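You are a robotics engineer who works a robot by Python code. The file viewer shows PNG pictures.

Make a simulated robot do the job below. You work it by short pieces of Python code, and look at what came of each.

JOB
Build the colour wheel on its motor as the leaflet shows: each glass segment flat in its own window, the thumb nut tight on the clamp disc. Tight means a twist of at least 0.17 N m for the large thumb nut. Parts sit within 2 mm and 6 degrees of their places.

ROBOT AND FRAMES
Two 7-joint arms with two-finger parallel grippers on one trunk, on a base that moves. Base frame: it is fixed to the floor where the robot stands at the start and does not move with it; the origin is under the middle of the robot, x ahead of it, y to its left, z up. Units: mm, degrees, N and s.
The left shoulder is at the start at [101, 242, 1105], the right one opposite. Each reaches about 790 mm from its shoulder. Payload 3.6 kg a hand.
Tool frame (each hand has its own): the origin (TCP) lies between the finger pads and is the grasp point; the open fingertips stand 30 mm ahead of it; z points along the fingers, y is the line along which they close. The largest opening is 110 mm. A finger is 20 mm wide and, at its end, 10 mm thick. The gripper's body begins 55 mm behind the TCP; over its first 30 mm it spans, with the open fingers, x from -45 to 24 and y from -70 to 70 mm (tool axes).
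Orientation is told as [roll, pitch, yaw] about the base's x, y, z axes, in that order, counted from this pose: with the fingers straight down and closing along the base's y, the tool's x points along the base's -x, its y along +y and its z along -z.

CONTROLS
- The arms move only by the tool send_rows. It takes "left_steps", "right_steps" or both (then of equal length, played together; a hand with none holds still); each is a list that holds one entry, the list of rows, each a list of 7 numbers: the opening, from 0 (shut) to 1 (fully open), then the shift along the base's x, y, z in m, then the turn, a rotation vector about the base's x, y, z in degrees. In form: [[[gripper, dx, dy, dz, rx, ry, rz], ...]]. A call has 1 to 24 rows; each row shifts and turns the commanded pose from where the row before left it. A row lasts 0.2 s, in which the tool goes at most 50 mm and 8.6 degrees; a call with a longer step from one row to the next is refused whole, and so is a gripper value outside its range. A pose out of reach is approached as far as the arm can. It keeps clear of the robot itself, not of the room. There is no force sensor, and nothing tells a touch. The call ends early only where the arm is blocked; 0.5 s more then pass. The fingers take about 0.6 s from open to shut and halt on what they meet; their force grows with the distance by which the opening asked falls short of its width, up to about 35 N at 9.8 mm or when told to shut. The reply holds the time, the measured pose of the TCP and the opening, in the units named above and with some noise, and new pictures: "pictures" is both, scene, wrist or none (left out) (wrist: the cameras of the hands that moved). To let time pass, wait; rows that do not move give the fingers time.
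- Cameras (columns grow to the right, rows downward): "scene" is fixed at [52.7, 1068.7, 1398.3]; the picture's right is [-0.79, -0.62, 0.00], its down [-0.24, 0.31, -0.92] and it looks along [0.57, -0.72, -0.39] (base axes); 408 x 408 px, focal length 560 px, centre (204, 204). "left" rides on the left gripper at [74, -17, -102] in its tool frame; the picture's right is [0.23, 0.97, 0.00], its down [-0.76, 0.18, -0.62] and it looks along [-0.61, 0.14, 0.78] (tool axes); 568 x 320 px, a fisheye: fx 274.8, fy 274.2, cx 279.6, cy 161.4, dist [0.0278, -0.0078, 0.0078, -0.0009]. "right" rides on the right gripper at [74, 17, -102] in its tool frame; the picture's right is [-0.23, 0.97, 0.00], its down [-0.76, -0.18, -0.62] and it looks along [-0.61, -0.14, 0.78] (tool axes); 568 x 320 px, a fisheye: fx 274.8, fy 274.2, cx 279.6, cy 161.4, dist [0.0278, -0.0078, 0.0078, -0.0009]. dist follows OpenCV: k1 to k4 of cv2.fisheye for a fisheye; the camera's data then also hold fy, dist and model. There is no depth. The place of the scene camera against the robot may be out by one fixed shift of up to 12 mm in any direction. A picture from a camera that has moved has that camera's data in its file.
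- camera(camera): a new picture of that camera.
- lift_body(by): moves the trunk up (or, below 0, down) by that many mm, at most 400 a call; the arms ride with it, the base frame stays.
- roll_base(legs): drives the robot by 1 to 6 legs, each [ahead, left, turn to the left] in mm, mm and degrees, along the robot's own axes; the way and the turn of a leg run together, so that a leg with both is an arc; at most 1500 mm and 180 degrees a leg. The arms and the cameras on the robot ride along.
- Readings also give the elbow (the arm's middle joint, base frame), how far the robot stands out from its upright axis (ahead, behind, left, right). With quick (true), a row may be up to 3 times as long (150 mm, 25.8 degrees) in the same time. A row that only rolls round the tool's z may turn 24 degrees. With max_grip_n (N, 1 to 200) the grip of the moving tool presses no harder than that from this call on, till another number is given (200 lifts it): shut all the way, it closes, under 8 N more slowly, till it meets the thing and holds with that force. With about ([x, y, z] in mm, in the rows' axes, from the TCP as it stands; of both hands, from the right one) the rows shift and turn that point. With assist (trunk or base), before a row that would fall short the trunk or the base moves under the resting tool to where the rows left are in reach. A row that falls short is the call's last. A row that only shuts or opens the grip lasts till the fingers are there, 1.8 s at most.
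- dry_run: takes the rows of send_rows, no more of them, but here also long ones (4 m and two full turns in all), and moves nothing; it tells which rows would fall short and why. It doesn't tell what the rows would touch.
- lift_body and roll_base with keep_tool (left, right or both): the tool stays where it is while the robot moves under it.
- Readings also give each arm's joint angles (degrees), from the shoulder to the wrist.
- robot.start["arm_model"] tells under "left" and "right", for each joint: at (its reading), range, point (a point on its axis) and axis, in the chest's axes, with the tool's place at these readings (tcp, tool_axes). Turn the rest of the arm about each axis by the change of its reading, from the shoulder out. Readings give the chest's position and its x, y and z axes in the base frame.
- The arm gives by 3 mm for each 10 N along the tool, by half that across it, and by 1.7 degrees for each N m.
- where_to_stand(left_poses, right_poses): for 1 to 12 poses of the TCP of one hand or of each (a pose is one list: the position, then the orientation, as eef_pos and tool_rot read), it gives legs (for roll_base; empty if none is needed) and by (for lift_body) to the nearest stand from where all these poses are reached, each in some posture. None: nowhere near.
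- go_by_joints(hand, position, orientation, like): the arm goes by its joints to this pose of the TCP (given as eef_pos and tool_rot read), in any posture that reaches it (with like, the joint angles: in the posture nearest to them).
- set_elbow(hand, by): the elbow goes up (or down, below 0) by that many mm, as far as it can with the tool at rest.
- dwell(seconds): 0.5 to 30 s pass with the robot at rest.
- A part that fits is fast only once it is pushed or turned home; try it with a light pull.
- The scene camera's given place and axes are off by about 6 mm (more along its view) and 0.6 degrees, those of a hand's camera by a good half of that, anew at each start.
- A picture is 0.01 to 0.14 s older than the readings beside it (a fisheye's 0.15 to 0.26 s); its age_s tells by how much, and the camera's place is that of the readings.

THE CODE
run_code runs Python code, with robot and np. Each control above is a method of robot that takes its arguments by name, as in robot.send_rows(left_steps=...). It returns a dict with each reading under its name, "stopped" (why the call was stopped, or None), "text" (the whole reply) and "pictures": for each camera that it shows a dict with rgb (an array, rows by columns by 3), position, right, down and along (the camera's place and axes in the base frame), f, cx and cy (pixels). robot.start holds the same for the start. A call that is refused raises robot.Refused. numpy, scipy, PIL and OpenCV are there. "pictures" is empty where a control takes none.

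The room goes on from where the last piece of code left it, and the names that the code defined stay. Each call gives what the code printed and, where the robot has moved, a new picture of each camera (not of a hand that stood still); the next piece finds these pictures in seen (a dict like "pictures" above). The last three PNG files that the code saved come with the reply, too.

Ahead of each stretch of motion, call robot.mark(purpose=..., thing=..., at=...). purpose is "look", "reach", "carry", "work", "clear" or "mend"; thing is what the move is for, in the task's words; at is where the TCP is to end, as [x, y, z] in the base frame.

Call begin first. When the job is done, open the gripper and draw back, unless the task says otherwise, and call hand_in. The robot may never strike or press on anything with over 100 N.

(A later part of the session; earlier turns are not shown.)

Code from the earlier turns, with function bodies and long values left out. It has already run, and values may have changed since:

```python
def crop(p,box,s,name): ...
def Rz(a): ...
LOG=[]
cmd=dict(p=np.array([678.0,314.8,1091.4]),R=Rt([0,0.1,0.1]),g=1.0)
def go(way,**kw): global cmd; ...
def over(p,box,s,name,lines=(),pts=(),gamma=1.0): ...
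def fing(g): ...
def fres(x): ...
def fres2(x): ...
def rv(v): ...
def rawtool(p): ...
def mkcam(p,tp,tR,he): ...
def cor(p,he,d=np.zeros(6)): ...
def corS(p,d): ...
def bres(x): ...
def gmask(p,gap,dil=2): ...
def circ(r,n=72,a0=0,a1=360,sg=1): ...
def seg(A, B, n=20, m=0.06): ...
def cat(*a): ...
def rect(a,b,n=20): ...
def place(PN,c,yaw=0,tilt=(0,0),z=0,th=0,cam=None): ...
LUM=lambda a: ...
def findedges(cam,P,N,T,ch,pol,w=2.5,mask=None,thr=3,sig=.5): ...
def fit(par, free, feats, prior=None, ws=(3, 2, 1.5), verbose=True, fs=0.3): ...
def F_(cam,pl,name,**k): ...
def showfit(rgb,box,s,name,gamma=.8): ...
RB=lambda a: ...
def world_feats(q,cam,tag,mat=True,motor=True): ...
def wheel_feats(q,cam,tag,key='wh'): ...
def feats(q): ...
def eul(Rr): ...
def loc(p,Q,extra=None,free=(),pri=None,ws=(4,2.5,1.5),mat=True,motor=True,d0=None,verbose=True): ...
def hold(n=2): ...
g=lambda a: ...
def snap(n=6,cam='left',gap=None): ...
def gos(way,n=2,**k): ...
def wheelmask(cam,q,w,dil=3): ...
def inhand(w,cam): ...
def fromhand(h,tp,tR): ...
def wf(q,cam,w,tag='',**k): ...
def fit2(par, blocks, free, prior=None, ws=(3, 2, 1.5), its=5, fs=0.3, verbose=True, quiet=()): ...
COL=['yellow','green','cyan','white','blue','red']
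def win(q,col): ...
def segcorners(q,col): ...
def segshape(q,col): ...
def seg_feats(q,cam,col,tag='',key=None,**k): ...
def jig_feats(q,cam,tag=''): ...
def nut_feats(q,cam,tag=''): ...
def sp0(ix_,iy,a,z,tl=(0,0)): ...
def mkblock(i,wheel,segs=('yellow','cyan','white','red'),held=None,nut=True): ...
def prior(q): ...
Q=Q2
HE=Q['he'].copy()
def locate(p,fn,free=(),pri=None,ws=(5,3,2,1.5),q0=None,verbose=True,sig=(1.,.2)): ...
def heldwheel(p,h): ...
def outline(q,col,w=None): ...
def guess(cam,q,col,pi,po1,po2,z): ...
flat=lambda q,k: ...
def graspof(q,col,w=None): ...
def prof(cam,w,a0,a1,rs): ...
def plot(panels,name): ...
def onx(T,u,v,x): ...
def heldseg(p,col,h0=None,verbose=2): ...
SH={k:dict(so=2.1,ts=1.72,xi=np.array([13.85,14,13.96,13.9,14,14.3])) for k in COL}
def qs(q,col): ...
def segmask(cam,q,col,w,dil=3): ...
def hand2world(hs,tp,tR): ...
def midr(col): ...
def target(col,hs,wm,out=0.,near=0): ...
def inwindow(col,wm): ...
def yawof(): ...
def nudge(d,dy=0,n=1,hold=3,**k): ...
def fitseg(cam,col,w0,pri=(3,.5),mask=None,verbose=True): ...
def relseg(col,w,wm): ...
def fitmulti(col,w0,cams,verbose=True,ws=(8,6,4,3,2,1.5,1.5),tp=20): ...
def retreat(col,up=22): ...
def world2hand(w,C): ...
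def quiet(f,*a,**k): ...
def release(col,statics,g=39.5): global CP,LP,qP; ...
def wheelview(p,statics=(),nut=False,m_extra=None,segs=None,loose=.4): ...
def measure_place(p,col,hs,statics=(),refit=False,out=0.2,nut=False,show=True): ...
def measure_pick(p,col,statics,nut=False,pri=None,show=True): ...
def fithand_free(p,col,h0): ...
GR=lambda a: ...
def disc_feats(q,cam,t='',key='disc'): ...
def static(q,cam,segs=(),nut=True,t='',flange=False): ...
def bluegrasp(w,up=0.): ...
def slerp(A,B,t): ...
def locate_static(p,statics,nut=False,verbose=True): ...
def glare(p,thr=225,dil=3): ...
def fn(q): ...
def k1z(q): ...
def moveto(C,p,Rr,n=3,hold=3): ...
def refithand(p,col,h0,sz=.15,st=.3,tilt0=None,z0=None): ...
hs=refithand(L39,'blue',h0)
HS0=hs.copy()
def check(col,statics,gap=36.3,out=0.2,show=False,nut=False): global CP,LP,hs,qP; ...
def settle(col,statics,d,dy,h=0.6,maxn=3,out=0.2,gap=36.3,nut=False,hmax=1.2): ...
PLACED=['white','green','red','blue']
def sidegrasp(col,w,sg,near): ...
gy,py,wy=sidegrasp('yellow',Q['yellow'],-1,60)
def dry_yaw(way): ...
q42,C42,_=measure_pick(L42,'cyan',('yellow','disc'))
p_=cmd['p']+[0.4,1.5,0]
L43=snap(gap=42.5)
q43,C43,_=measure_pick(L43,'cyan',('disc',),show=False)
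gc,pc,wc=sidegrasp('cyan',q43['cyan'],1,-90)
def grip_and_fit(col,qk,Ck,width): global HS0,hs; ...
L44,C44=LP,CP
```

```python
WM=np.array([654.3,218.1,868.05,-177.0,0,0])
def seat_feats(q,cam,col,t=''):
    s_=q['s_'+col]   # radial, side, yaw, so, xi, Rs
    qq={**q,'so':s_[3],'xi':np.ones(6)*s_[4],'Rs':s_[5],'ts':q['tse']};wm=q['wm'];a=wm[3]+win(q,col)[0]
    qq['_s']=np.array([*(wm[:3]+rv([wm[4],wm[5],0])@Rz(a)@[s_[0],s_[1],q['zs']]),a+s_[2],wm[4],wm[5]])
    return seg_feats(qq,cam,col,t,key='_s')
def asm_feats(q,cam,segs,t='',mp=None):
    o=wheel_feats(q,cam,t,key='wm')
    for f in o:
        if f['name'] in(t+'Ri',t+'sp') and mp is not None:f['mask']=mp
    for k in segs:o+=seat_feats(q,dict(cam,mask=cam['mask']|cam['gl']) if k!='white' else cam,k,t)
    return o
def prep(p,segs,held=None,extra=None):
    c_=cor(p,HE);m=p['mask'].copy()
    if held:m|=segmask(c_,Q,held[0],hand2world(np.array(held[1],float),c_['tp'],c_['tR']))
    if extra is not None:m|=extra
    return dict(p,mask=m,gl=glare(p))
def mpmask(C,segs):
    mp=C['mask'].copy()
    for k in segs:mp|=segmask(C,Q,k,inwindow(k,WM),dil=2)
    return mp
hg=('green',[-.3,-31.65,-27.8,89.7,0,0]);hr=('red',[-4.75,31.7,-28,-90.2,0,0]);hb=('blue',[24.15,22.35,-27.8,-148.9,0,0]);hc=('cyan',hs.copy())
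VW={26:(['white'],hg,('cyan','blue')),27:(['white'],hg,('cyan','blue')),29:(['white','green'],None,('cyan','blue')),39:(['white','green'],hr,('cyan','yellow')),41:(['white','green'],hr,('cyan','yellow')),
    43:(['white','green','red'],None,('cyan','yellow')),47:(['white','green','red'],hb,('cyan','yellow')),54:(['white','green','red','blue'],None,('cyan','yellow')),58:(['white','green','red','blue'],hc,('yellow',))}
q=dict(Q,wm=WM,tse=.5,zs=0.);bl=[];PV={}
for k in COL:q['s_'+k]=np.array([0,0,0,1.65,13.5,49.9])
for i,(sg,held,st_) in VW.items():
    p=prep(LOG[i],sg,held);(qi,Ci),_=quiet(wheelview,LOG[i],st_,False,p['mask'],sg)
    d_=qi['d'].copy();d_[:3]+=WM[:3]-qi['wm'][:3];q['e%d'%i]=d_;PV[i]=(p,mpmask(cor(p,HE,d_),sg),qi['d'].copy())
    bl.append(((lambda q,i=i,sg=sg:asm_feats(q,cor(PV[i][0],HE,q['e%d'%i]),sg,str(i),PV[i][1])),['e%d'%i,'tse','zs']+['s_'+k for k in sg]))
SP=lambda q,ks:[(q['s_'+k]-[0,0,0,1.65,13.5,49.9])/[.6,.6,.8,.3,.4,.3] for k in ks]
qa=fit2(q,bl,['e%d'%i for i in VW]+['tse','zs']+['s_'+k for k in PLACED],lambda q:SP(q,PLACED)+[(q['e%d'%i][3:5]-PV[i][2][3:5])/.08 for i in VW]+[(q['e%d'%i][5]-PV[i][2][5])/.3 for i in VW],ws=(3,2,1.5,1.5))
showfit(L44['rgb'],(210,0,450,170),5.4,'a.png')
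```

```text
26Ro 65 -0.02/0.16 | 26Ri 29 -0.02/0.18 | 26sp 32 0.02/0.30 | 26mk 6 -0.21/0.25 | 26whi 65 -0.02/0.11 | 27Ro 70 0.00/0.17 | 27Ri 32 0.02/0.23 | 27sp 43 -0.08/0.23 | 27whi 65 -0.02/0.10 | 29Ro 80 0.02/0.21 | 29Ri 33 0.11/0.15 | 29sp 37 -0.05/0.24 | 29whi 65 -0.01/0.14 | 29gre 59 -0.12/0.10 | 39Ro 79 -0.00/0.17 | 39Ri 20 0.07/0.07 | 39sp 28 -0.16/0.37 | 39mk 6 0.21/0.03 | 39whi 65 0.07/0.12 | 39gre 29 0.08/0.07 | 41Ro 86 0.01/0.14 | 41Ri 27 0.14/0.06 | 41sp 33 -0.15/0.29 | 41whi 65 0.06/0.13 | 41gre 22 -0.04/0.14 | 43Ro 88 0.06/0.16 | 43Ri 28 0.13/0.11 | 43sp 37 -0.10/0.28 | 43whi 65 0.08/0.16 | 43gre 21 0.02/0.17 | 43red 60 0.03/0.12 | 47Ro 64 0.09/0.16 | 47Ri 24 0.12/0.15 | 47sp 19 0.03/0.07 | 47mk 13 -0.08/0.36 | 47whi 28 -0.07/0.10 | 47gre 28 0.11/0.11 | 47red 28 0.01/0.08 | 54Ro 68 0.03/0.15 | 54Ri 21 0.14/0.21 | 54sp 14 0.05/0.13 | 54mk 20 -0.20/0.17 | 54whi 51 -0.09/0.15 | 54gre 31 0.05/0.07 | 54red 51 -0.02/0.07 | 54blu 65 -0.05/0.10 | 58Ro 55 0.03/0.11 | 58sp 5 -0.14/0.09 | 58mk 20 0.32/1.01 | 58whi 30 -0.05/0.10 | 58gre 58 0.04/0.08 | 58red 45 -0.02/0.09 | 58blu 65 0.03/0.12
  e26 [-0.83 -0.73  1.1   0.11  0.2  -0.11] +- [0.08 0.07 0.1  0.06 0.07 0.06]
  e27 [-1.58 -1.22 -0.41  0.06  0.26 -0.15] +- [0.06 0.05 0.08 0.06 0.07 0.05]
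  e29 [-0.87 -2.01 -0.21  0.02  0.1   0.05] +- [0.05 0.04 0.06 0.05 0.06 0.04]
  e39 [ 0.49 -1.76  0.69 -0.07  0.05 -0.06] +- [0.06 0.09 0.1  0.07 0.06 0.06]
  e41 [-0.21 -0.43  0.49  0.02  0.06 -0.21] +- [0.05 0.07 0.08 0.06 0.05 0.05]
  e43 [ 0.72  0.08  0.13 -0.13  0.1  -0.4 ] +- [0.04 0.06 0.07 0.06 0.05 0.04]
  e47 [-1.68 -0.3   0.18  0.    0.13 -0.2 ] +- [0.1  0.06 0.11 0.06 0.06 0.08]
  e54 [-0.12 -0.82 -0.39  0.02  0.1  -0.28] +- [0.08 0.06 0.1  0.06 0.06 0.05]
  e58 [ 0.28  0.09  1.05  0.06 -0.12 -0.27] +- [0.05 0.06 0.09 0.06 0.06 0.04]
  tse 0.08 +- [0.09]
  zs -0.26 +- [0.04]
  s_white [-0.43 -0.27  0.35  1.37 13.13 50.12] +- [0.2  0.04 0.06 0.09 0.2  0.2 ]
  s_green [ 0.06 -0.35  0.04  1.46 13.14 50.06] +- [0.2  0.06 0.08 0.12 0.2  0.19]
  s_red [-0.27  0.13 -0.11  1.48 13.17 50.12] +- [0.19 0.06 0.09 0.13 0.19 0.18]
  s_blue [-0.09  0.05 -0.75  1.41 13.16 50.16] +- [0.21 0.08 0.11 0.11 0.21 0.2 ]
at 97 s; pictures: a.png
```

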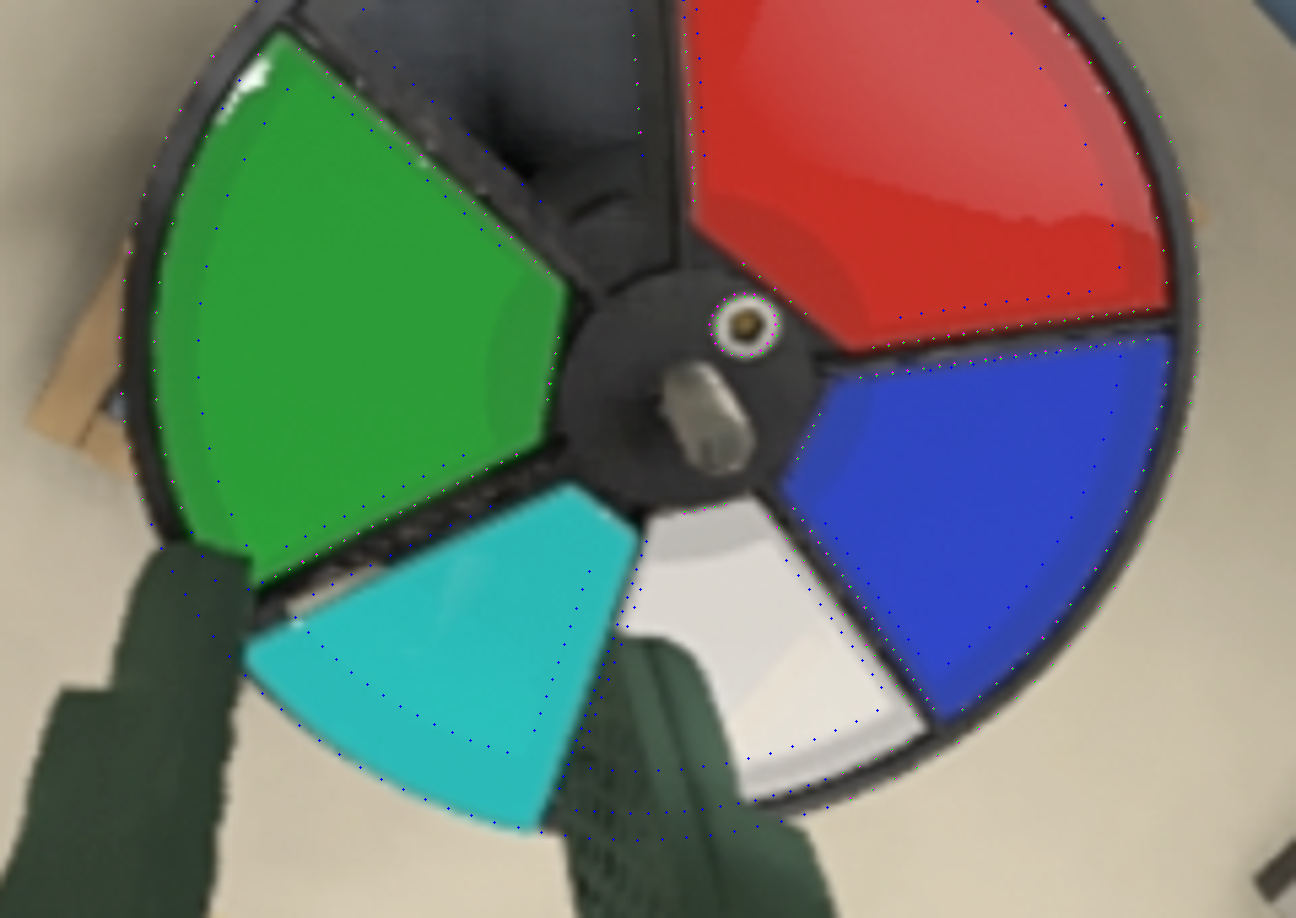

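```python
for k in['tse','zs']+['s_'+k for k in COL]:Q[k]=qa[k]
for k in('cyan','yellow'):Q['s_'+k]=np.array([-.2,0,0,1.43,13.15,50.1])
Q['wm']=WM.copy()
def asm_locate(p,segs,held=None,extra=None,verbose=True,marker=False):
    pp=prep(p,segs,held,extra);q=dict(Q,d=np.zeros(6))
    # coarse: segments only, wide window
    q=fit2(q,[(lambda q:[f for f in asm_feats(q,cor(pp,HE,q['d']),segs) if f['name'][:3] in[k[:3] for k in segs]],None)],['d'],lambda q:[q['d'][:3]/1.5,q['d'][3:]/.1],ws=(7,5,3),verbose=False)
    mp=mpmask(cor(pp,HE,q['d']),segs)
    q=fit2(q,[(lambda q:[f for f in asm_feats(q,cor(pp,HE,q['d']),segs,'',mp) if f['name']!='mk'],None)],['d'],lambda q:[q['d'][:3]/1.5,(q['d'][3:5]-[0,.05])/.15,q['d'][5]/.5],ws=(2.5,1.5,1.5),verbose=verbose)
    C=cor(pp,HE,q['d'])
    if verbose:print('tool',C['tp'].round(2),eul(C['tR']).round(2),'cmd',p['cmd']['p'].round(2))
    return q,C
def check(col,statics=None,gap=36.3,out=0.2,show=False,nut=False,p=None):
    global hs,LP,CP
    LP=p or snap(gap=gap);hs,t1=quiet(refithand,LP,col,hs,.05,.15,HS0[4:],HS0[2]);print('hand',hs.round(2),t1.split('\n')[0])
    q,CP=asm_locate(LP,PLACED,(col,hs));C=CP;wm=Q['wm']
    w=hand2world(hs,C['tp'],C['tR']);a=wm[3]+win(Q,col)[0];M=rv([w[4],w[5],0])@Rz(w[3]);mid=w[:3]+M@[midr(col),0,0];rel=Rz(-a)@(mid-wm[:3])
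    dy=-((w[3]-a+180)%360-180)
    print('segment: radial %.2f side %.2f yaw %.2f bottom above wheel %.2f tips above wheel %.2f tilt'%(rel[0]-31.3,rel[1],-dy,rel[2]-1.7,C['tp'][2]-29.7-wm[2]),w[4:].round(2))
    d=Rz(a)@[31.3+out-rel[0],-rel[1],wm[2]+29.7-C['tp'][2]];print('to go',d.round(2),'dyaw %.2f'%dy)
    return d,dy
d,dy=check('cyan',gap=34,out=.25,p=L44)
ok,d,dy=settle('cyan',None,d,dy,out=0.25,gap=34,maxn=2,h=.8)
crop(LP,(210,0,450,170),5.4,'b.png')
```

```text
hand [-34.42  18.67 -27.98 -23.48  -0.08   0.1 ] cya 65 0.03/0.11
Ro 55 0.02/0.12 | sp 5 -0.13/0.09 | whi 30 -0.05/0.09 | gre 58 0.03/0.08 | red 45 -0.02/0.09 | blu 65 0.03/0.12
  d [ 0.26  0.1   1.07  0.07 -0.15 -0.28] +- [0.06 0.05 0.09 0.07 0.08 0.03]
tool [693.26 214.   901.78] [ 0.14 -0.22 22.8 ] cmd [693.44 214.56 903.5 ]
segment: radial 0.48 side 0.06 yaw 0.31 bottom above wheel 4.01 tips above wheel 4.03 tilt [ 0.1  -0.09]
to go [-0.23 -0.06 -4.03] dyaw -0.31
t 97.6 pos [693.0, 214.4, 899.5] rot [0.1, -0.1, 23.0] gap 33.9 q [112.8, 50.4, -104.9, 118.5, 121.3, -96.8, 119.6] stopped None
cmd [693.21 214.5  900.59]
hand [-34.29  18.81 -27.96 -23.85  -0.07  -0.15] cya 65 -0.04/0.10
Ro 55 0.04/0.11 | sp 5 0.12/0.08 | whi 30 -0.05/0.08 | gre 57 0.05/0.09 | red 45 0.01/0.06 | blu 65 0.06/0.09
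  d [-0.79  0.48  0.23  0.05 -0.18 -0.22] +- [0.05 0.05 0.09 0.07 0.08 0.03]
tool [693.17 214.12 898.98] [ 0.15 -0.26 22.81] cmd [693.21 214.5  900.59]
segment: radial 0.46 side 0.16 yaw -0.04 bottom above wheel 1.35 tips above wheel 1.23 tilt [ 0.24 -0.35]
to go [-0.21 -0.15 -1.23] dyaw 0.04
t 98.3 pos [693.1, 215.2, 898.8] rot [0.1, -0.1, 23.0] gap 33.9 q [112.7, 50.5, -104.9, 118.5, 121.2, -96.8, 119.5] stopped None
cmd [693.   214.35 900.21]
hand [-34.29  18.78 -27.97 -23.79  -0.05  -0.12] cya 65 -0.03/0.08
Ro 54 0.01/0.12 | sp 7 0.18/0.13 | whi 30 -0.07/0.11 | gre 57 0.04/0.11 | red 45 -0.00/0.06 | blu 65 0.05/0.08
  d [-0.78 -0.61  0.02  0.05 -0.14 -0.2 ] +- [0.05 0.05 0.09 0.07 0.08 0.03]
tool [693.14 214.93 898.52] [ 0.16 -0.26 22.82] cmd [693.   214.35 900.21]
segment: radial 0.43 side 0.98 yaw 0.04 bottom above wheel 0.87 tips above wheel 0.77 tilt [ 0.25 -0.31]
to go [-0.2  -0.98 -0.77] dyaw -0.04
NOT READY
at 98 s; pictures: scene, left, b.png
```

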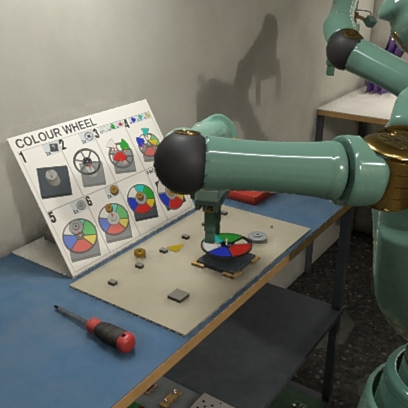

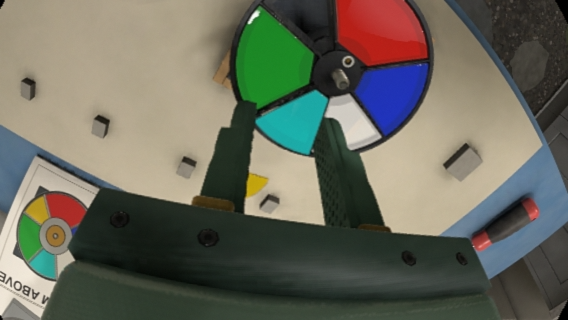

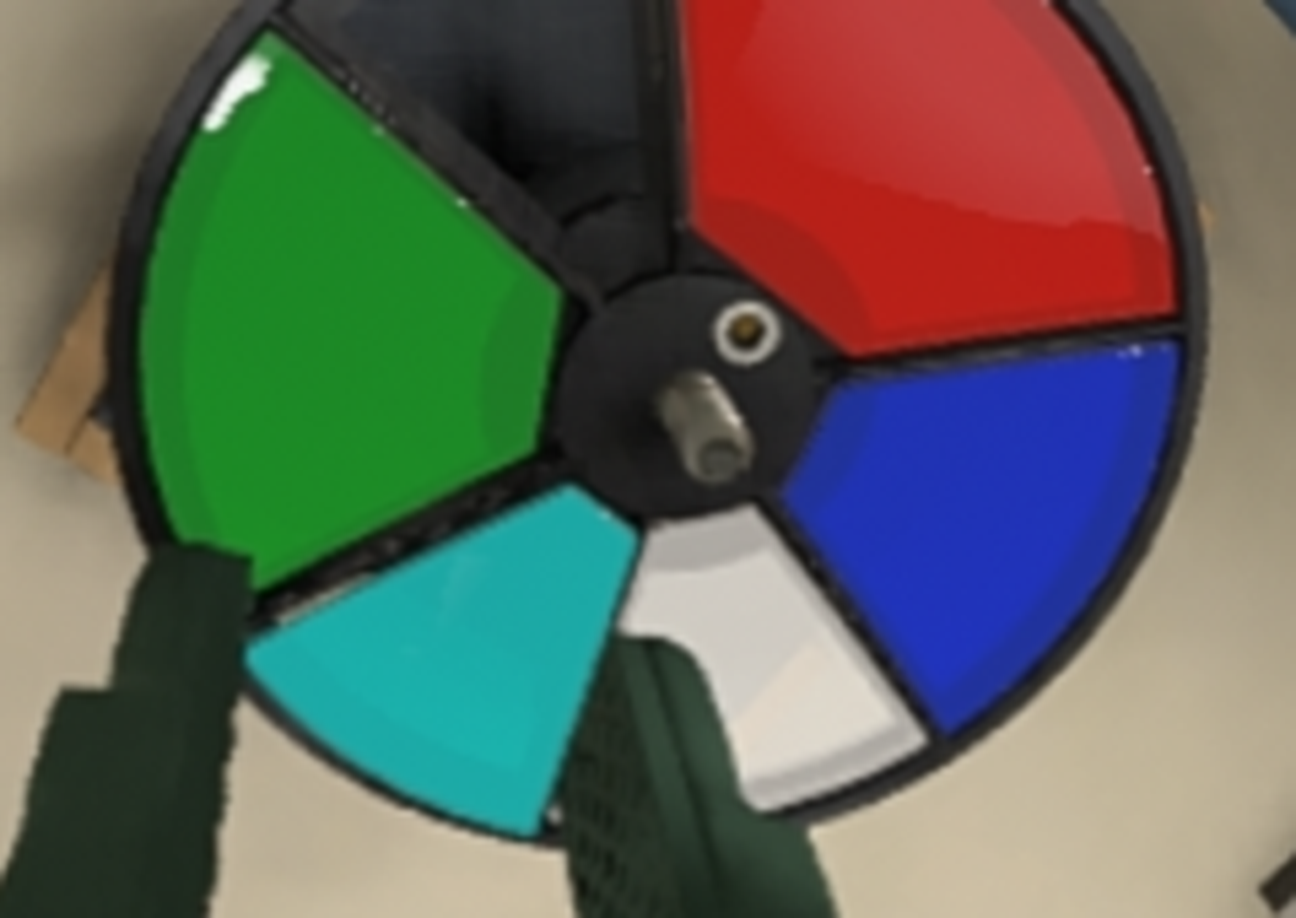

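```python
ok,d,dy=settle('cyan',None,d,dy,out=0.25,gap=34,maxn=2,h=.8,hmax=1.5)
def release2(col,g):
    global LP,CP
    robot.mark(purpose="clear",thing=col+" glass segment",at=(cmd['p']+[0,0,24]).round(1).tolist())
    p_=cmd['p'].copy()
    go([(p_,cmd['R'],g),(p_+[0,0,22],cmd['R'],None,2),(p_+[0,0,22],cmd['R'],None,2)])
    LP=snap(gap=g);q,CP=asm_locate(LP,PLACED)
    q=dict(Q);q=fit2(q,[(lambda q:seat_feats(q,dict(CP,mask=CP['mask']|CP['gl']),col),None)],['s_'+col],lambda q:[(q['s_'+col]-[-.2,0,0,1.43,13.15,50.1])/[1,1,1,.1,.1,.1]],ws=(4,2,1.5,1.5))
    Q['s_'+col]=q['s_'+col]
if ok:
    release2('cyan',38.);crop(LP,(210,0,450,170),5.4,'b.png')
```

```text
t 99.0 pos [692.3, 214.0, 899.5] rot [0.1, -0.1, 23.0] gap 33.9 q [112.8, 50.4, -104.9, 118.5, 121.2, -96.8, 119.6] stopped None
cmd [692.84 213.62 900.21]
hand [-34.31  18.78 -27.97 -23.78  -0.06  -0.13] cya 65 -0.03/0.09
Ro 55 0.02/0.11 | sp 4 0.04/0.14 | whi 30 -0.08/0.08 | gre 56 0.02/0.08 | red 46 -0.01/0.06 | blu 65 0.03/0.10
  d [-0.86  0.13 -0.03  0.12 -0.11 -0.21] +- [0.05 0.05 0.09 0.07 0.08 0.03]
tool [692.78 214.35 898.94] [ 0.12 -0.27 22.78] cmd [692.84 213.62 900.21]
segment: radial 0.07 side 0.39 yaw 0.00 bottom above wheel 1.30 tips above wheel 1.19 tilt [ 0.21 -0.34]
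to go [ 0.18 -0.39 -1.19] dyaw -0.00
t 99.7 pos [692.4, 214.0, 899.5] rot [0.1, -0.1, 23.0] gap 33.9 q [112.8, 50.4, -104.9, 118.5, 121.2, -96.8, 119.6] stopped None
cmd [693.02 213.23 900.21]
hand [-34.3   18.81 -27.97 -23.83  -0.06  -0.13] cya 65 -0.04/0.10
Ro 55 0.02/0.13 | sp 4 -0.18/0.04 | whi 30 -0.07/0.06 | gre 56 -0.00/0.09 | red 46 -0.02/0.07 | blu 65 0.06/0.09
  d [-0.82  0.11 -0.03  0.09 -0.11 -0.21] +- [0.05 0.05 0.09 0.07 0.08 0.03]
tool [692.81 214.34 898.94] [ 0.1  -0.25 22.78] cmd [693.02 213.23 900.21]
segment: radial 0.10 side 0.36 yaw -0.05 bottom above wheel 1.29 tips above wheel 1.19 tilt [ 0.19 -0.34]
to go [ 0.15 -0.36 -1.19] dyaw 0.05
NOT READY
at 100 s; pictures: scene
```

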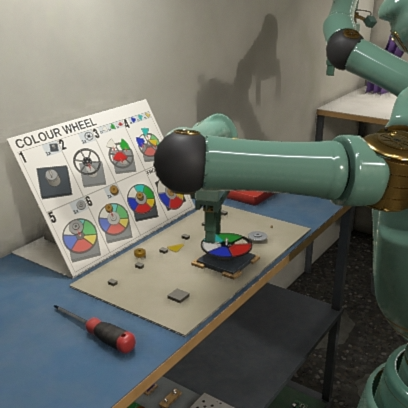

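```python
release2('cyan',38.);crop(LP,(210,0,450,170),5.4,'b.png')
```

```text
t 101.0 pos [692.2, 214.2, 920.4] rot [0.2, -0.1, 23.0] gap 38.1 q [116.0, 50.5, -104.4, 118.7, 125.5, -99.1, 120.3] stopped None
cmd [693.02 213.23 922.21]
Ro 72 0.02/0.11 | Ri 13 0.90/0.22 | sp 25 0.26/0.36 | whi 53 -0.10/0.16 | gre 64 0.06/0.11 | red 43 -0.02/0.08 | blu 65 0.06/0.13
  d [-0.62 -0.45 -0.41  0.06 -0.2  -0.2 ] +- [0.08 0.08 0.08 0.08 0.07 0.03]
tool [692.6  214.56 920.91] [ 0.15 -0.26 22.83] cmd [693.02 213.23 922.21]
cya 65 -0.00/0.06
  s_cyan [-0.41  0.38 -0.13  1.36 13.18 50.1 ] +- [0.08 0.1  0.17 0.04 0.08 0.08]
at 101 s; pictures: scene, left, b.png
```

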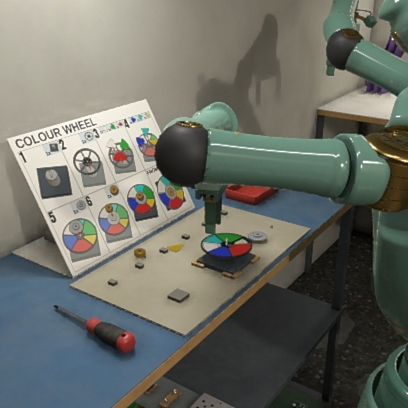

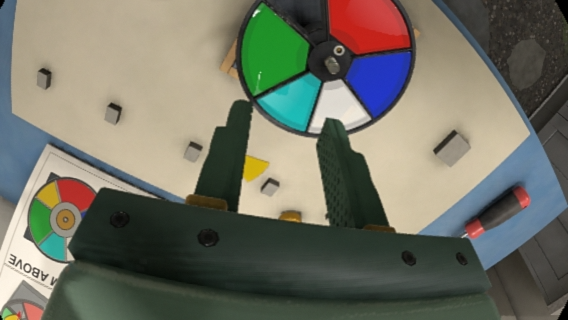

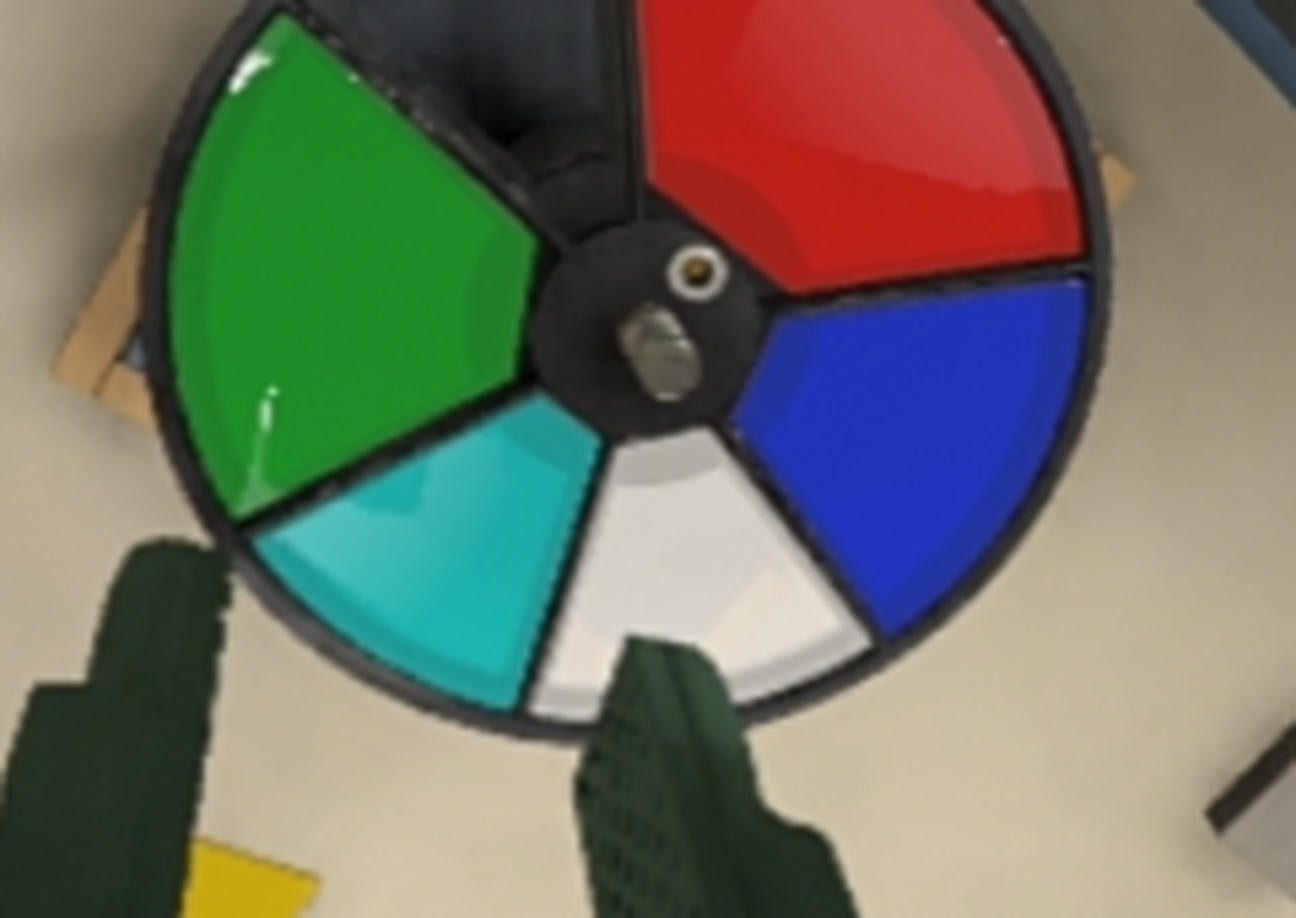

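```python
PLACED.append('cyan')
robot.mark(purpose="reach",thing="yellow glass segment",at=[*gy[:2].round(1),855.6])
r=gos([([755,236,915],48,None),([*gy[:2],888],py,None),([*gy[:2],867],py,None,3)],n=3)
L45=snap(gap=38)
q45,C45,_=measure_pick(L45,'yellow',(),nut=True)
gy,py,wy=sidegrasp('yellow',q45['yellow'],-1,60);print(gy-C45['tp'],py-eul(C45['tR'])[2])
```

```text
t 103.5 pos [774.5, 243.3, 865.7] rot [0.0, 0.1, 62.9] gap 38.1 q [110.4, 44.8, -109.2, 97.0, 120.2, -90.0, 140.2] stopped None
cmd [776.56 243.65 867.  ]
mat 27 0.04/0.19 | jF 9 0.01/0.07 | jN 11 -0.04/0.11 | yel 55 -0.33/0.39
  d [ 1.13  0.8   0.26 -0.09  0.15 -0.24] +- [0.09 0.19 0.1  0.07 0.05 0.06]
  yellow [771.75 201.29 827.6   80.56   0.    -0.  ] +- [0.16 0.16 0.05 0.27 0.02 0.02]
tool [775.51 243.77 865.42] [ 0.1   0.26 62.74] cmd [776.56 243.65 867.  ] [ 0.    0.   62.87]
grasp [777.   232.81 827.6 ] rel [  1.49 -10.95 -37.81] yaw in hand 17.82
[  1.5235027   -0.02809697 -37.8162617 ] -2.1798650393340253
at 104 s; pictures: scene, left, a.png
```

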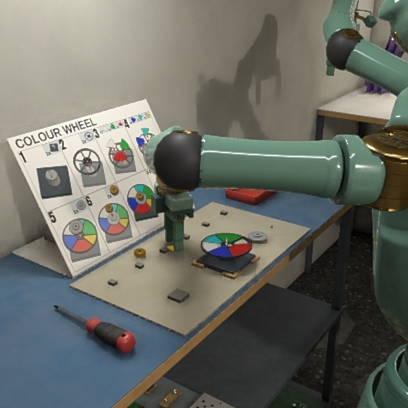

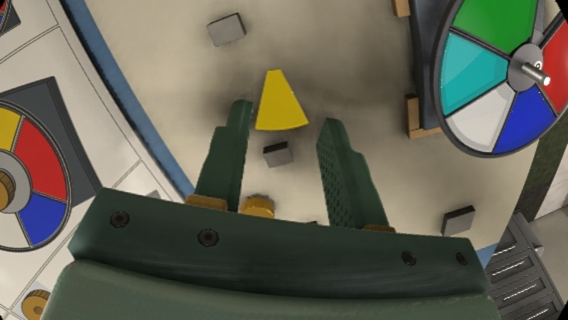

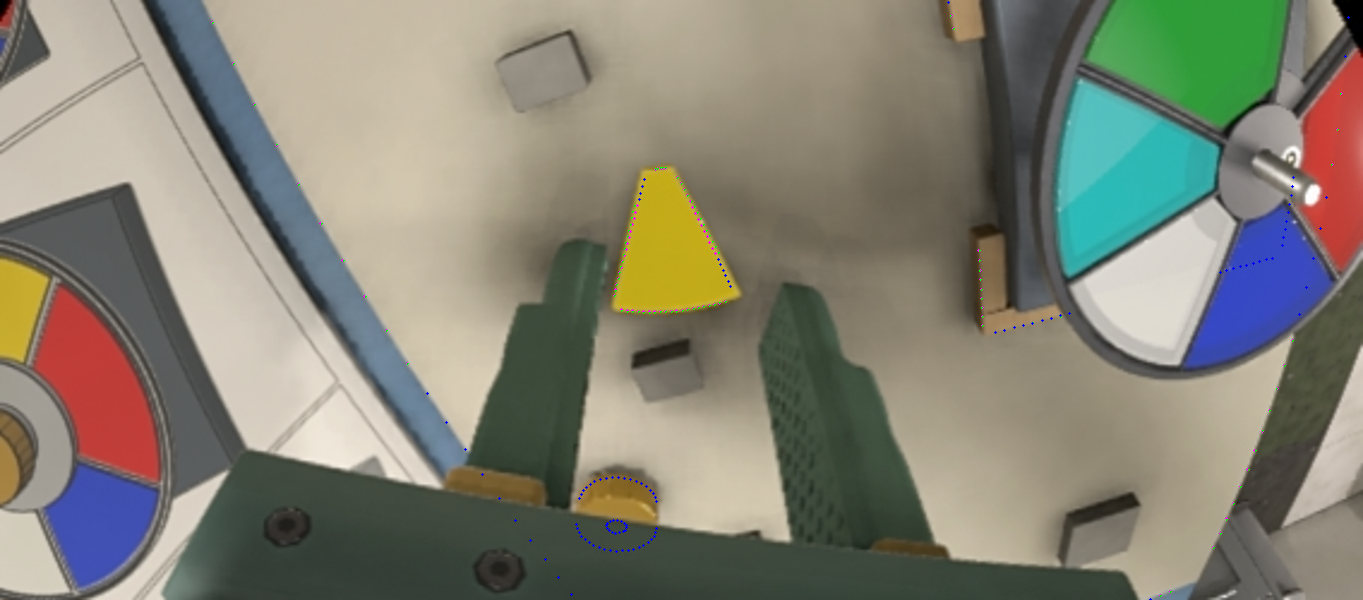

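```python
SH['yellow']=dict(so=1.62,ts=1.72,xi=np.ones(6)*13.55)
q45,C45,_=measure_pick(L45,'yellow',(),nut=False,show=False)
gy,py,wy=sidegrasp('yellow',q45['yellow'],-1,60);d=gy-C45['tp'];print(d,py-eul(C45['tR'])[2],wy)
Q['yellow']=q45['yellow'].copy()
assert abs(py-62.8)<1.2
p_=cmd['p']+[d[0]*.8,d[1]*.8,0]
r=gos([(p_+[0,0,-5],cmd['R'],None,2),(p_+[0,0,855.55-C45['tp'][2]-.8],cmd['R'],None,2)],n=3)
L46=snap(gap=38)
q46,C46,_=measure_pick(L46,'yellow',(),show=False)
gy,py,wy=sidegrasp('yellow',q46['yellow'],-1,60);print(gy-C46['tp'],py-eul(C46['tR'])[2],'moved',C46['tp']-C45['tp'],cmd['p']-L45['cmd']['p'])
```

```text
mat 27 0.02/0.13 | jF 9 0.01/0.06 | jN 11 0.00/0.10 | yel 65 -0.07/0.09
  d [ 1.09  0.67  0.35 -0.03  0.1  -0.27] +- [0.09 0.18 0.09 0.06 0.05 0.06]
  yellow [772.9  201.24 827.58  82.6   -0.     0.  ] +- [0.11 0.16 0.05 0.17 0.02 0.02]
tool [775.47 243.64 865.51] [ 0.08  0.18 62.7 ] cmd [776.56 243.65 867.  ] [ 0.    0.   62.87]
grasp [776.98 232.7  827.58] rel [  1.51 -10.94 -37.93] yaw in hand 19.9
[  1.08701276  -0.08825217 -37.92647799] -0.09995865048735908 29.196958400871
t 105.0 pos [777.8, 243.9, 856.4] rot [0.0, 0.0, 62.9] gap 37.8 q [109.0, 44.2, -109.2, 95.8, 119.0, -88.9, 139.5] stopped None
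cmd [777.43 243.58 856.24]
mat 24 0.02/0.13 | jF 11 -0.01/0.11 | jN 12 -0.01/0.07 | yel 65 -0.07/0.07
  d [-0.2  -0.75  0.37  0.02  0.06 -0.14] +- [0.09 0.18 0.08 0.06 0.06 0.05]
  yellow [772.87 201.3  827.59  82.59   0.     0.  ] +- [0.11 0.16 0.05 0.16 0.02 0.02]
tool [778.35 242.84 855.48] [ 0.02  0.07 62.72] cmd [777.43 243.58 856.24] [ 0.    0.   62.87]
grasp [776.96 232.76 827.59] rel [ -1.39 -10.08 -27.89] yaw in hand 19.87
[ -1.81055056   0.76856575 -27.89422003] -0.1265225938031378 moved [  2.88449916  -0.79673853 -10.02624246] [  0.86961021  -0.07060174 -10.76102863]
at 105 s; pictures: scene, left
```

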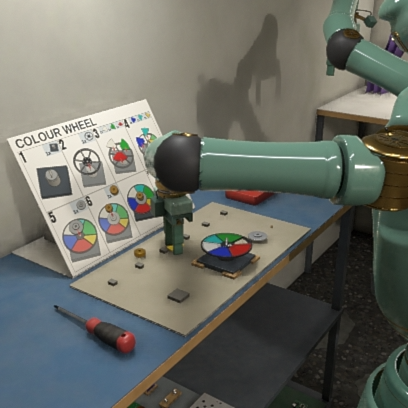

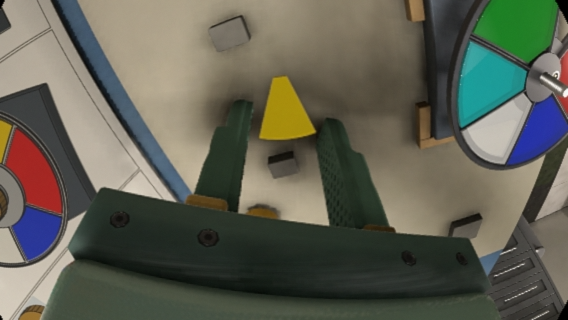

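```python
nudge([-1.7,0.7,0.2],0,hold=1)
L47=snap(gap=38);q47,C47,_=measure_pick(L47,'yellow',(),show=False)
if grip_and_fit('yellow',q47,C47,28.9):
    t,psi=target('yellow',hs,Q['wm'],0.3,-137);print(t,psi)
    robot.mark(purpose="carry",thing="yellow glass segment",at=[*t.round(1),898])
    r=gos([(cmd['p']+[0,0,10],cmd['R'],None,2),([760,236,915],30,None),([700,205,926],-55,None),([*t,922],psi,None),([*t,903.5],psi,None,3)],n=3,max_grip_n=10)
    d,dy=check('yellow',gap=29,out=0.25)
    crop(LP,(150,20,400,220),5,'a.png')
```

```text
t 105.5 pos [776.0, 242.9, 855.6] rot [0.0, 0.0, 62.9] gap 38.1 q [109.1, 44.5, -109.2, 96.5, 118.8, -88.9, 139.8] stopped None
cmd [775.73 244.28 856.44]
mat 24 0.03/0.08 | jF 13 -0.01/0.12 | jN 12 0.03/0.14 | yel 65 -0.08/0.09
  d [ 1.19 -0.48 -0.94  0.03 -0.07 -0.12] +- [0.08 0.18 0.08 0.06 0.05 0.06]
  yellow [772.89 201.35 827.59  82.64   0.     0.  ] +- [0.11 0.16 0.05 0.17 0.02 0.02]
tool [778.21 242.93 855.46] [ 0.01  0.02 62.7 ] cmd [775.73 244.28 856.44] [ 0.    0.   62.87]
grasp [776.96 232.81 827.59] rel [ -1.25 -10.12 -27.87] yaw in hand 19.94
t 107.2 pos [775.6, 243.2, 855.6] rot [0.0, 0.0, 62.9] gap 29.1 q [109.1, 44.5, -109.2, 96.5, 118.8, -88.9, 139.8] stopped None
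cmd [775.73 244.28 856.44]
yel 61 -0.02/0.09
  _s [-38.73 -15.99 -27.98  19.88   0.05   0.02] +- [0.07 0.1  0.05 0.18 0.18 0.14]
yel 60 0.00/0.06
  _s [-38.74 -15.97 -27.98  19.79   0.11   0.04] +- [0.14 0.11 0.05 0.19 0.23 0.24]
  so 1.58 +- [0.05]
  xi [13.59 13.55 13.55 13.55 13.55 13.55] +- [0.14 0.5  0.5  0.5  0.5  0.5 ]
[637.06367735 180.06832957] -136.79056389905747
t 115.1 pos [637.9, 179.6, 901.5] rot [-0.1, -0.2, -136.6] gap 29.1 q [91.9, 48.8, -80.0, 129.9, 125.2, -118.1, -16.5] stopped None
cmd [637.06 180.07 903.5 ]
hand [-38.82 -16.09 -27.98  19.91   0.01  -0.01] yel 61 -0.02/0.07
Ro 51 -0.03/0.16 | whi 16 -0.02/0.06 | gre 60 0.04/0.11 | red 47 0.04/0.15 | blu 37 0.10/0.12 | cya 40 0.21/0.09
  d [-1.23 -0.82 -0.34 -0.09  0.03 -0.32] +- [0.06 0.06 0.07 0.09 0.08 0.03]
tool [636.91 179.65 901.53] [  -0.17   -0.19 -136.8 ] cmd [637.06 180.07 903.5 ]
segment: radial 0.68 side -0.08 yaw 0.10 bottom above wheel 3.80 tips above wheel 3.78 tilt [-0.02  0.26]
to go [ 0.27  0.35 -3.78] dyaw -0.10
at 115 s; pictures: scene, left, b.png, a.png
```

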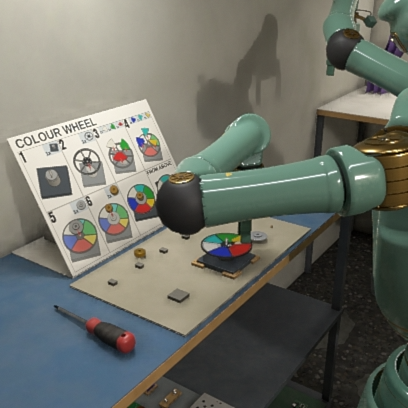

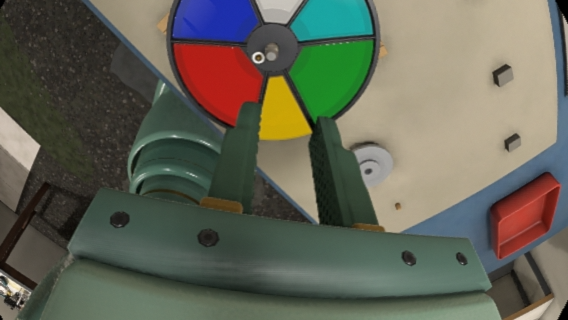

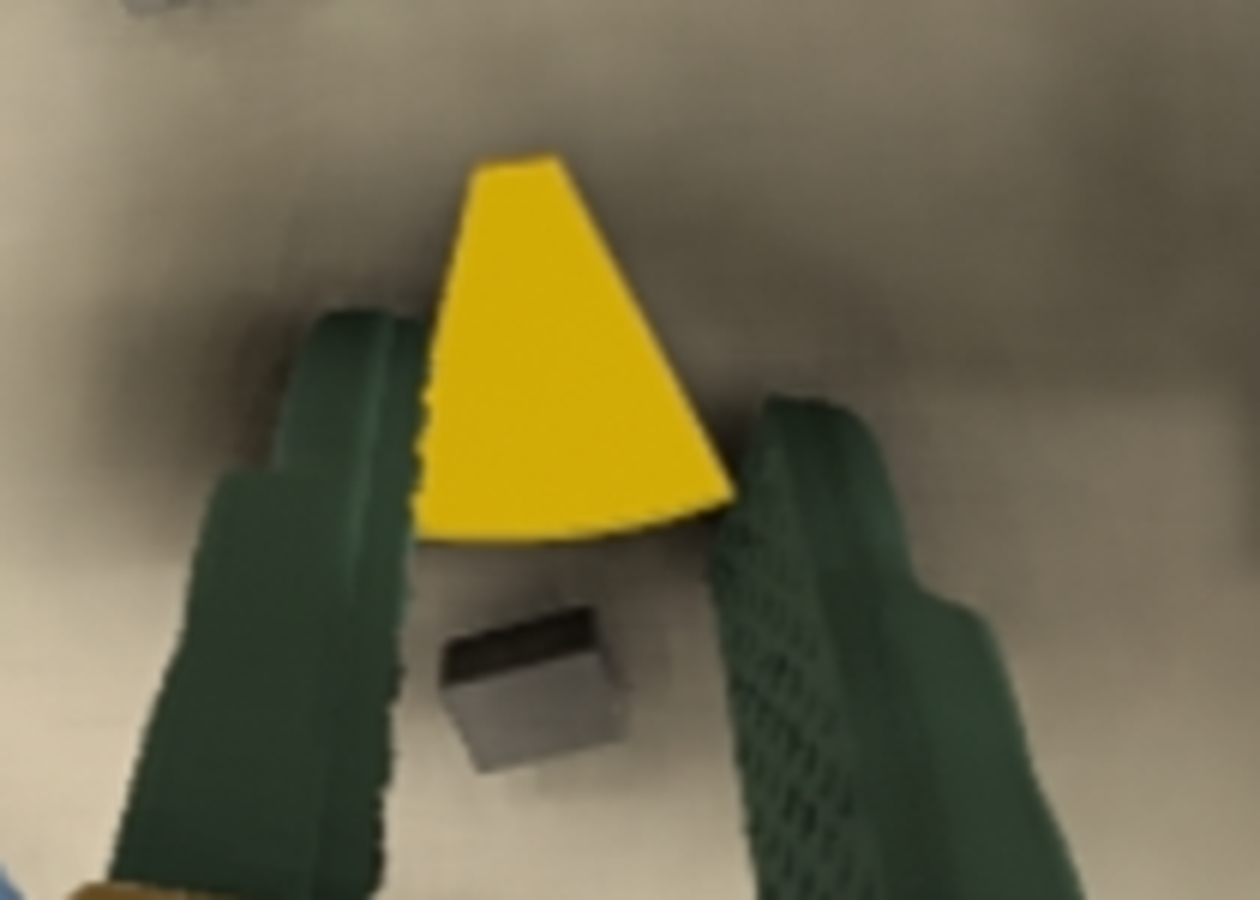

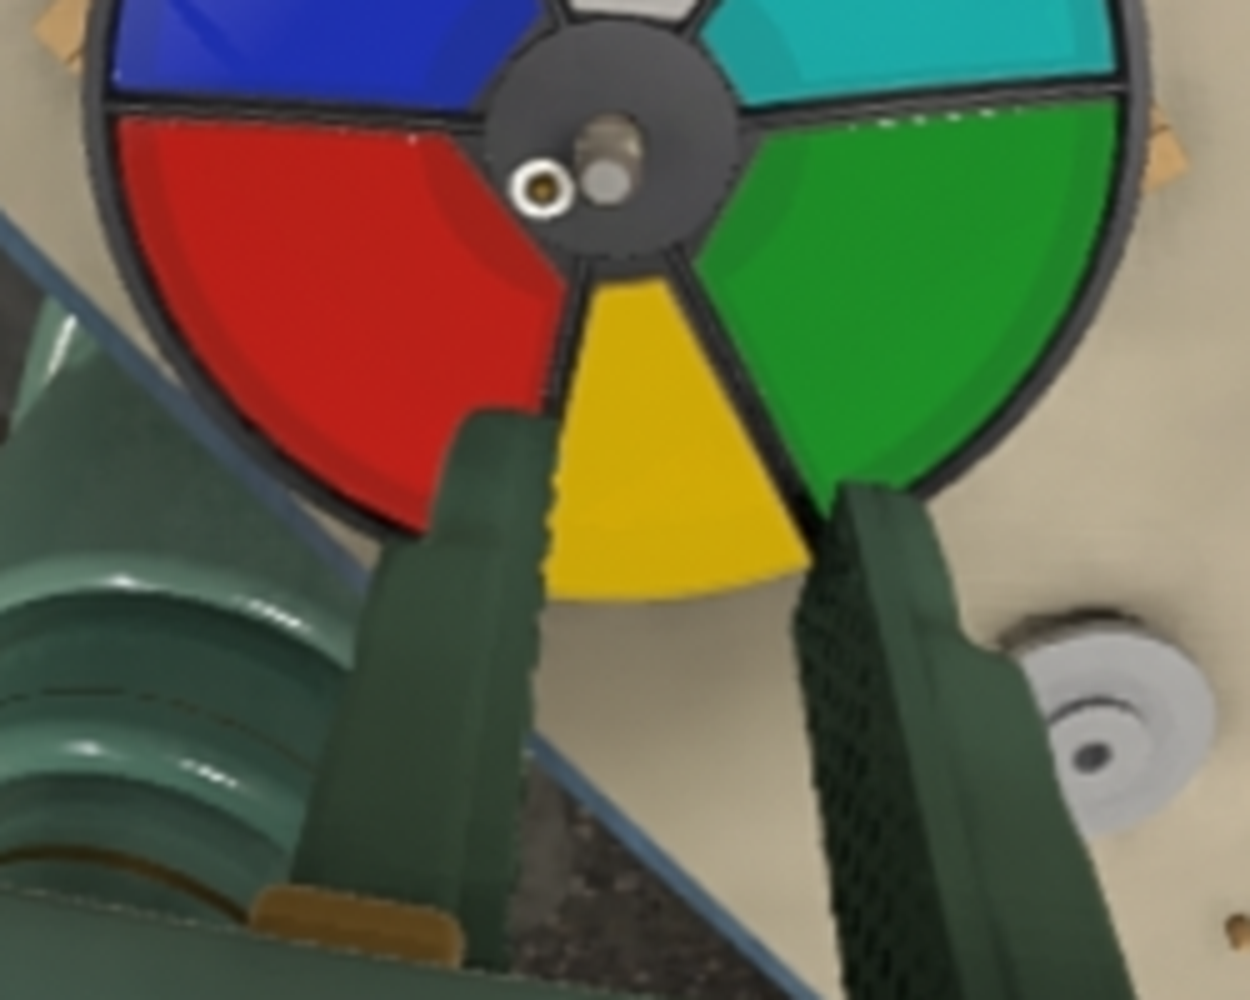

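```python
ok,d,dy=settle('yellow',None,d,dy,out=0.25,gap=29,maxn=3,h=.8,hmax=1.6)
if ok:
    release2('yellow',33.)
crop(LP,(150,0,400,200),5,'a.png')
```

```text
t 116.0 pos [637.9, 181.0, 898.6] rot [-0.1, -0.2, -136.6] gap 29.1 q [91.4, 48.8, -80.1, 129.8, 124.7, -117.9, -16.7] stopped None
cmd [637.33 180.42 900.82]
hand [-38.82 -16.05 -27.97  19.89   0.06  -0.14] yel 61 -0.05/0.07
Ro 51 -0.01/0.20 | whi 16 -0.00/0.08 | gre 56 0.04/0.10 | red 45 0.02/0.10 | blu 37 0.11/0.12 | cya 40 0.23/0.09
  d [-1.23  0.61  0.59 -0.06  0.09 -0.24] +- [0.05 0.05 0.07 0.08 0.08 0.03]
tool [637.52 179.66 898.96] [  -0.18   -0.13 -136.78] cmd [637.33 180.42 900.82]
segment: radial 0.38 side 0.50 yaw 0.11 bottom above wheel 1.32 tips above wheel 1.21 tilt [-0.09  0.27]
to go [-0.38  0.35 -1.21] dyaw -0.11
t 116.9 pos [638.3, 180.7, 897.4] rot [-0.1, -0.2, -136.5] gap 29.1 q [91.3, 48.8, -80.1, 129.8, 124.5, -117.8, -16.8] stopped None
cmd [636.95 180.76 900.45]
hand [-38.8  -16.07 -27.97  19.94   0.08  -0.13] yel 61 -0.04/0.10
Ro 51 -0.02/0.20 | whi 16 -0.03/0.08 | gre 58 0.07/0.09 | red 44 0.04/0.12 | blu 37 0.11/0.13 | cya 40 0.18/0.11
  d [-0.94 -0.01  1.57 -0.07  0.07 -0.19] +- [0.05 0.05 0.07 0.08 0.08 0.03]
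tool [636.69 179.9  898.52] [  -0.15   -0.17 -136.79] cmd [636.95 180.76 900.45]
segment: radial 0.58 side -0.36 yaw 0.14 bottom above wheel 0.87 tips above wheel 0.77 tilt [-0.15  0.27]
to go [ 0.47  0.13 -0.77] dyaw -0.14
t 117.6 pos [638.0, 179.4, 898.1] rot [-0.1, -0.2, -136.6] gap 29.1 q [91.3, 48.8, -80.0, 129.7, 124.6, -117.9, -16.9] stopped None
cmd [637.42 180.89 900.45]
hand [-38.81 -16.02 -27.96  19.87   0.09  -0.17] yel 61 -0.06/0.10
Ro 54 -0.02/0.15 | whi 17 -0.02/0.04 | gre 51 0.08/0.10 | red 45 0.05/0.14 | blu 38 0.11/0.15 | cya 41 0.20/0.09
  d [ 0.22 -1.19 -0.71 -0.14  0.02 -0.44] +- [0.05 0.05 0.07 0.08 0.08 0.03]
tool [637.75 180.02 898.44] [  -0.15   -0.12 -136.91] cmd [637.42 180.89 900.45]
segment: radial -0.02 side 0.58 yaw -0.04 bottom above wheel 0.83 tips above wheel 0.69 tilt [-0.16  0.26]
to go [-0.64  0.02 -0.69] dyaw 0.04
NOT READY
at 118 s; pictures: scene, left, a.png
```

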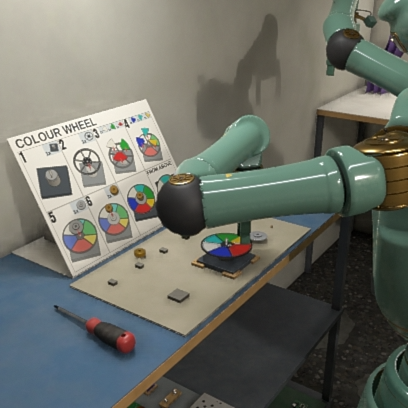

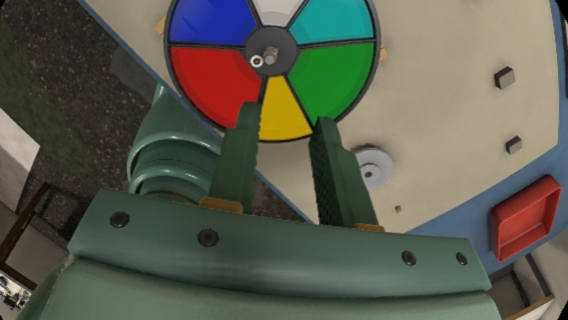

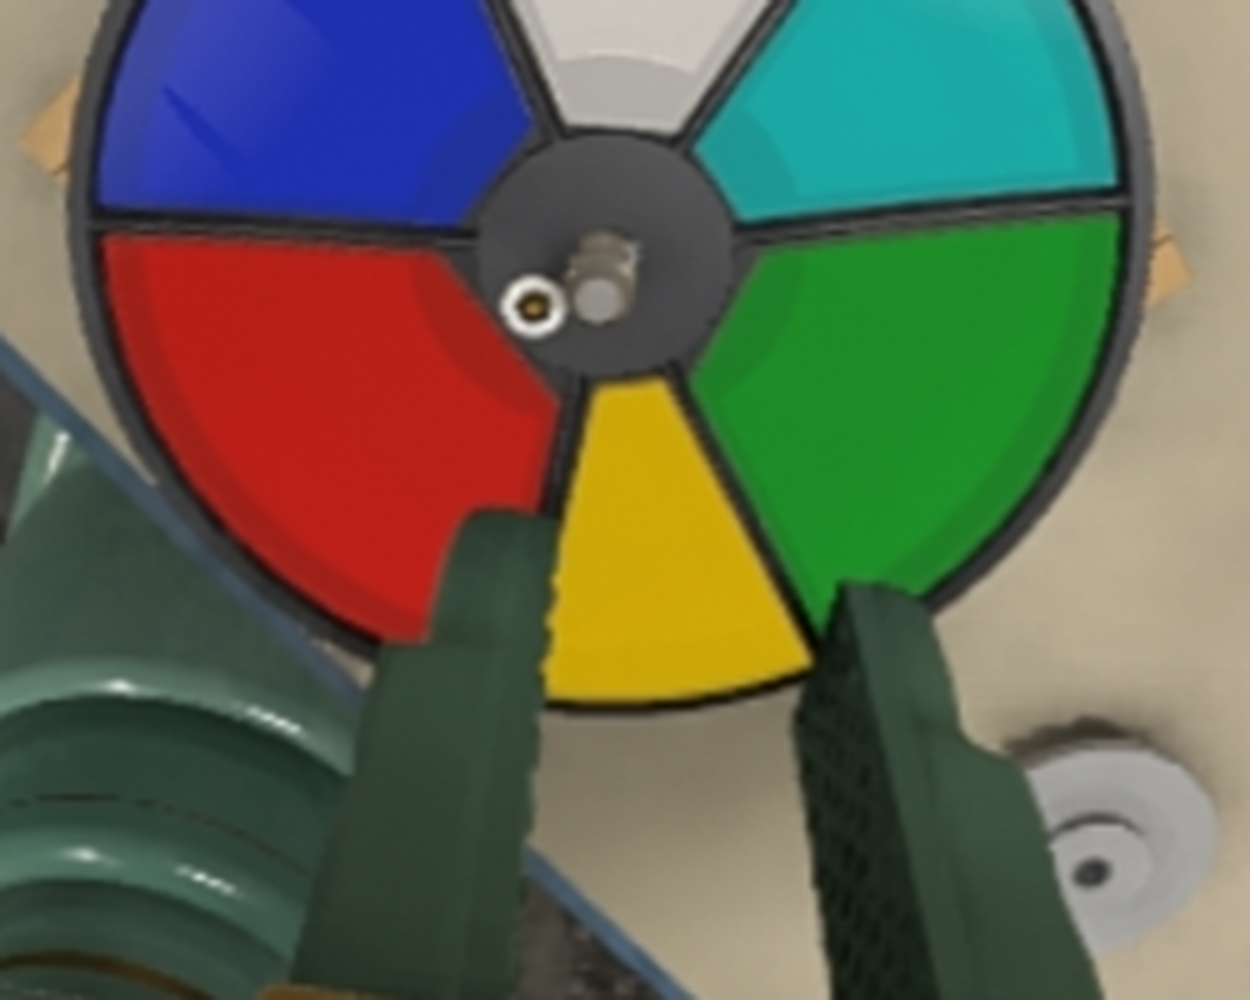

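```python
nudge([-0.27,-0.05,0],0,hold=2)
d,dy=check('yellow',gap=29,out=0.25)
a=np.radians(Q['wm'][3]+win(Q,'yellow')[0]);er=d[0]*np.cos(a)+d[1]*np.sin(a);es=-d[0]*np.sin(a)+d[1]*np.cos(a)
if abs(er)<.45 and abs(es)<.42:
    release2('yellow',33.)
crop(LP,(150,0,400,200),5,'a.png')
```

```text
t 118.3 pos [638.0, 179.3, 898.1] rot [-0.1, -0.2, -136.6] gap 29.1 q [91.3, 48.8, -80.0, 129.7, 124.6, -117.9, -16.9] stopped None
cmd [637.15 180.84 900.45]
hand [-38.8  -16.05 -27.96  19.92   0.1   -0.18] yel 61 -0.07/0.12
Ro 54 -0.04/0.16 | whi 17 0.01/0.06 | gre 47 0.08/0.11 | red 45 0.05/0.17 | blu 38 0.11/0.13 | cya 41 0.19/0.09
  d [ 0.25 -1.2  -0.68 -0.14 -0.01 -0.45] +- [0.05 0.05 0.07 0.08 0.08 0.03]
tool [637.78 180.01 898.47] [  -0.14   -0.1  -136.92] cmd [637.15 180.84 900.45]
segment: radial -0.03 side 0.63 yaw 0.00 bottom above wheel 0.86 tips above wheel 0.72 tilt [-0.17  0.24]
to go [-0.69  0.03 -0.72] dyaw -0.00
at 118 s; pictures: scene, a.png
```

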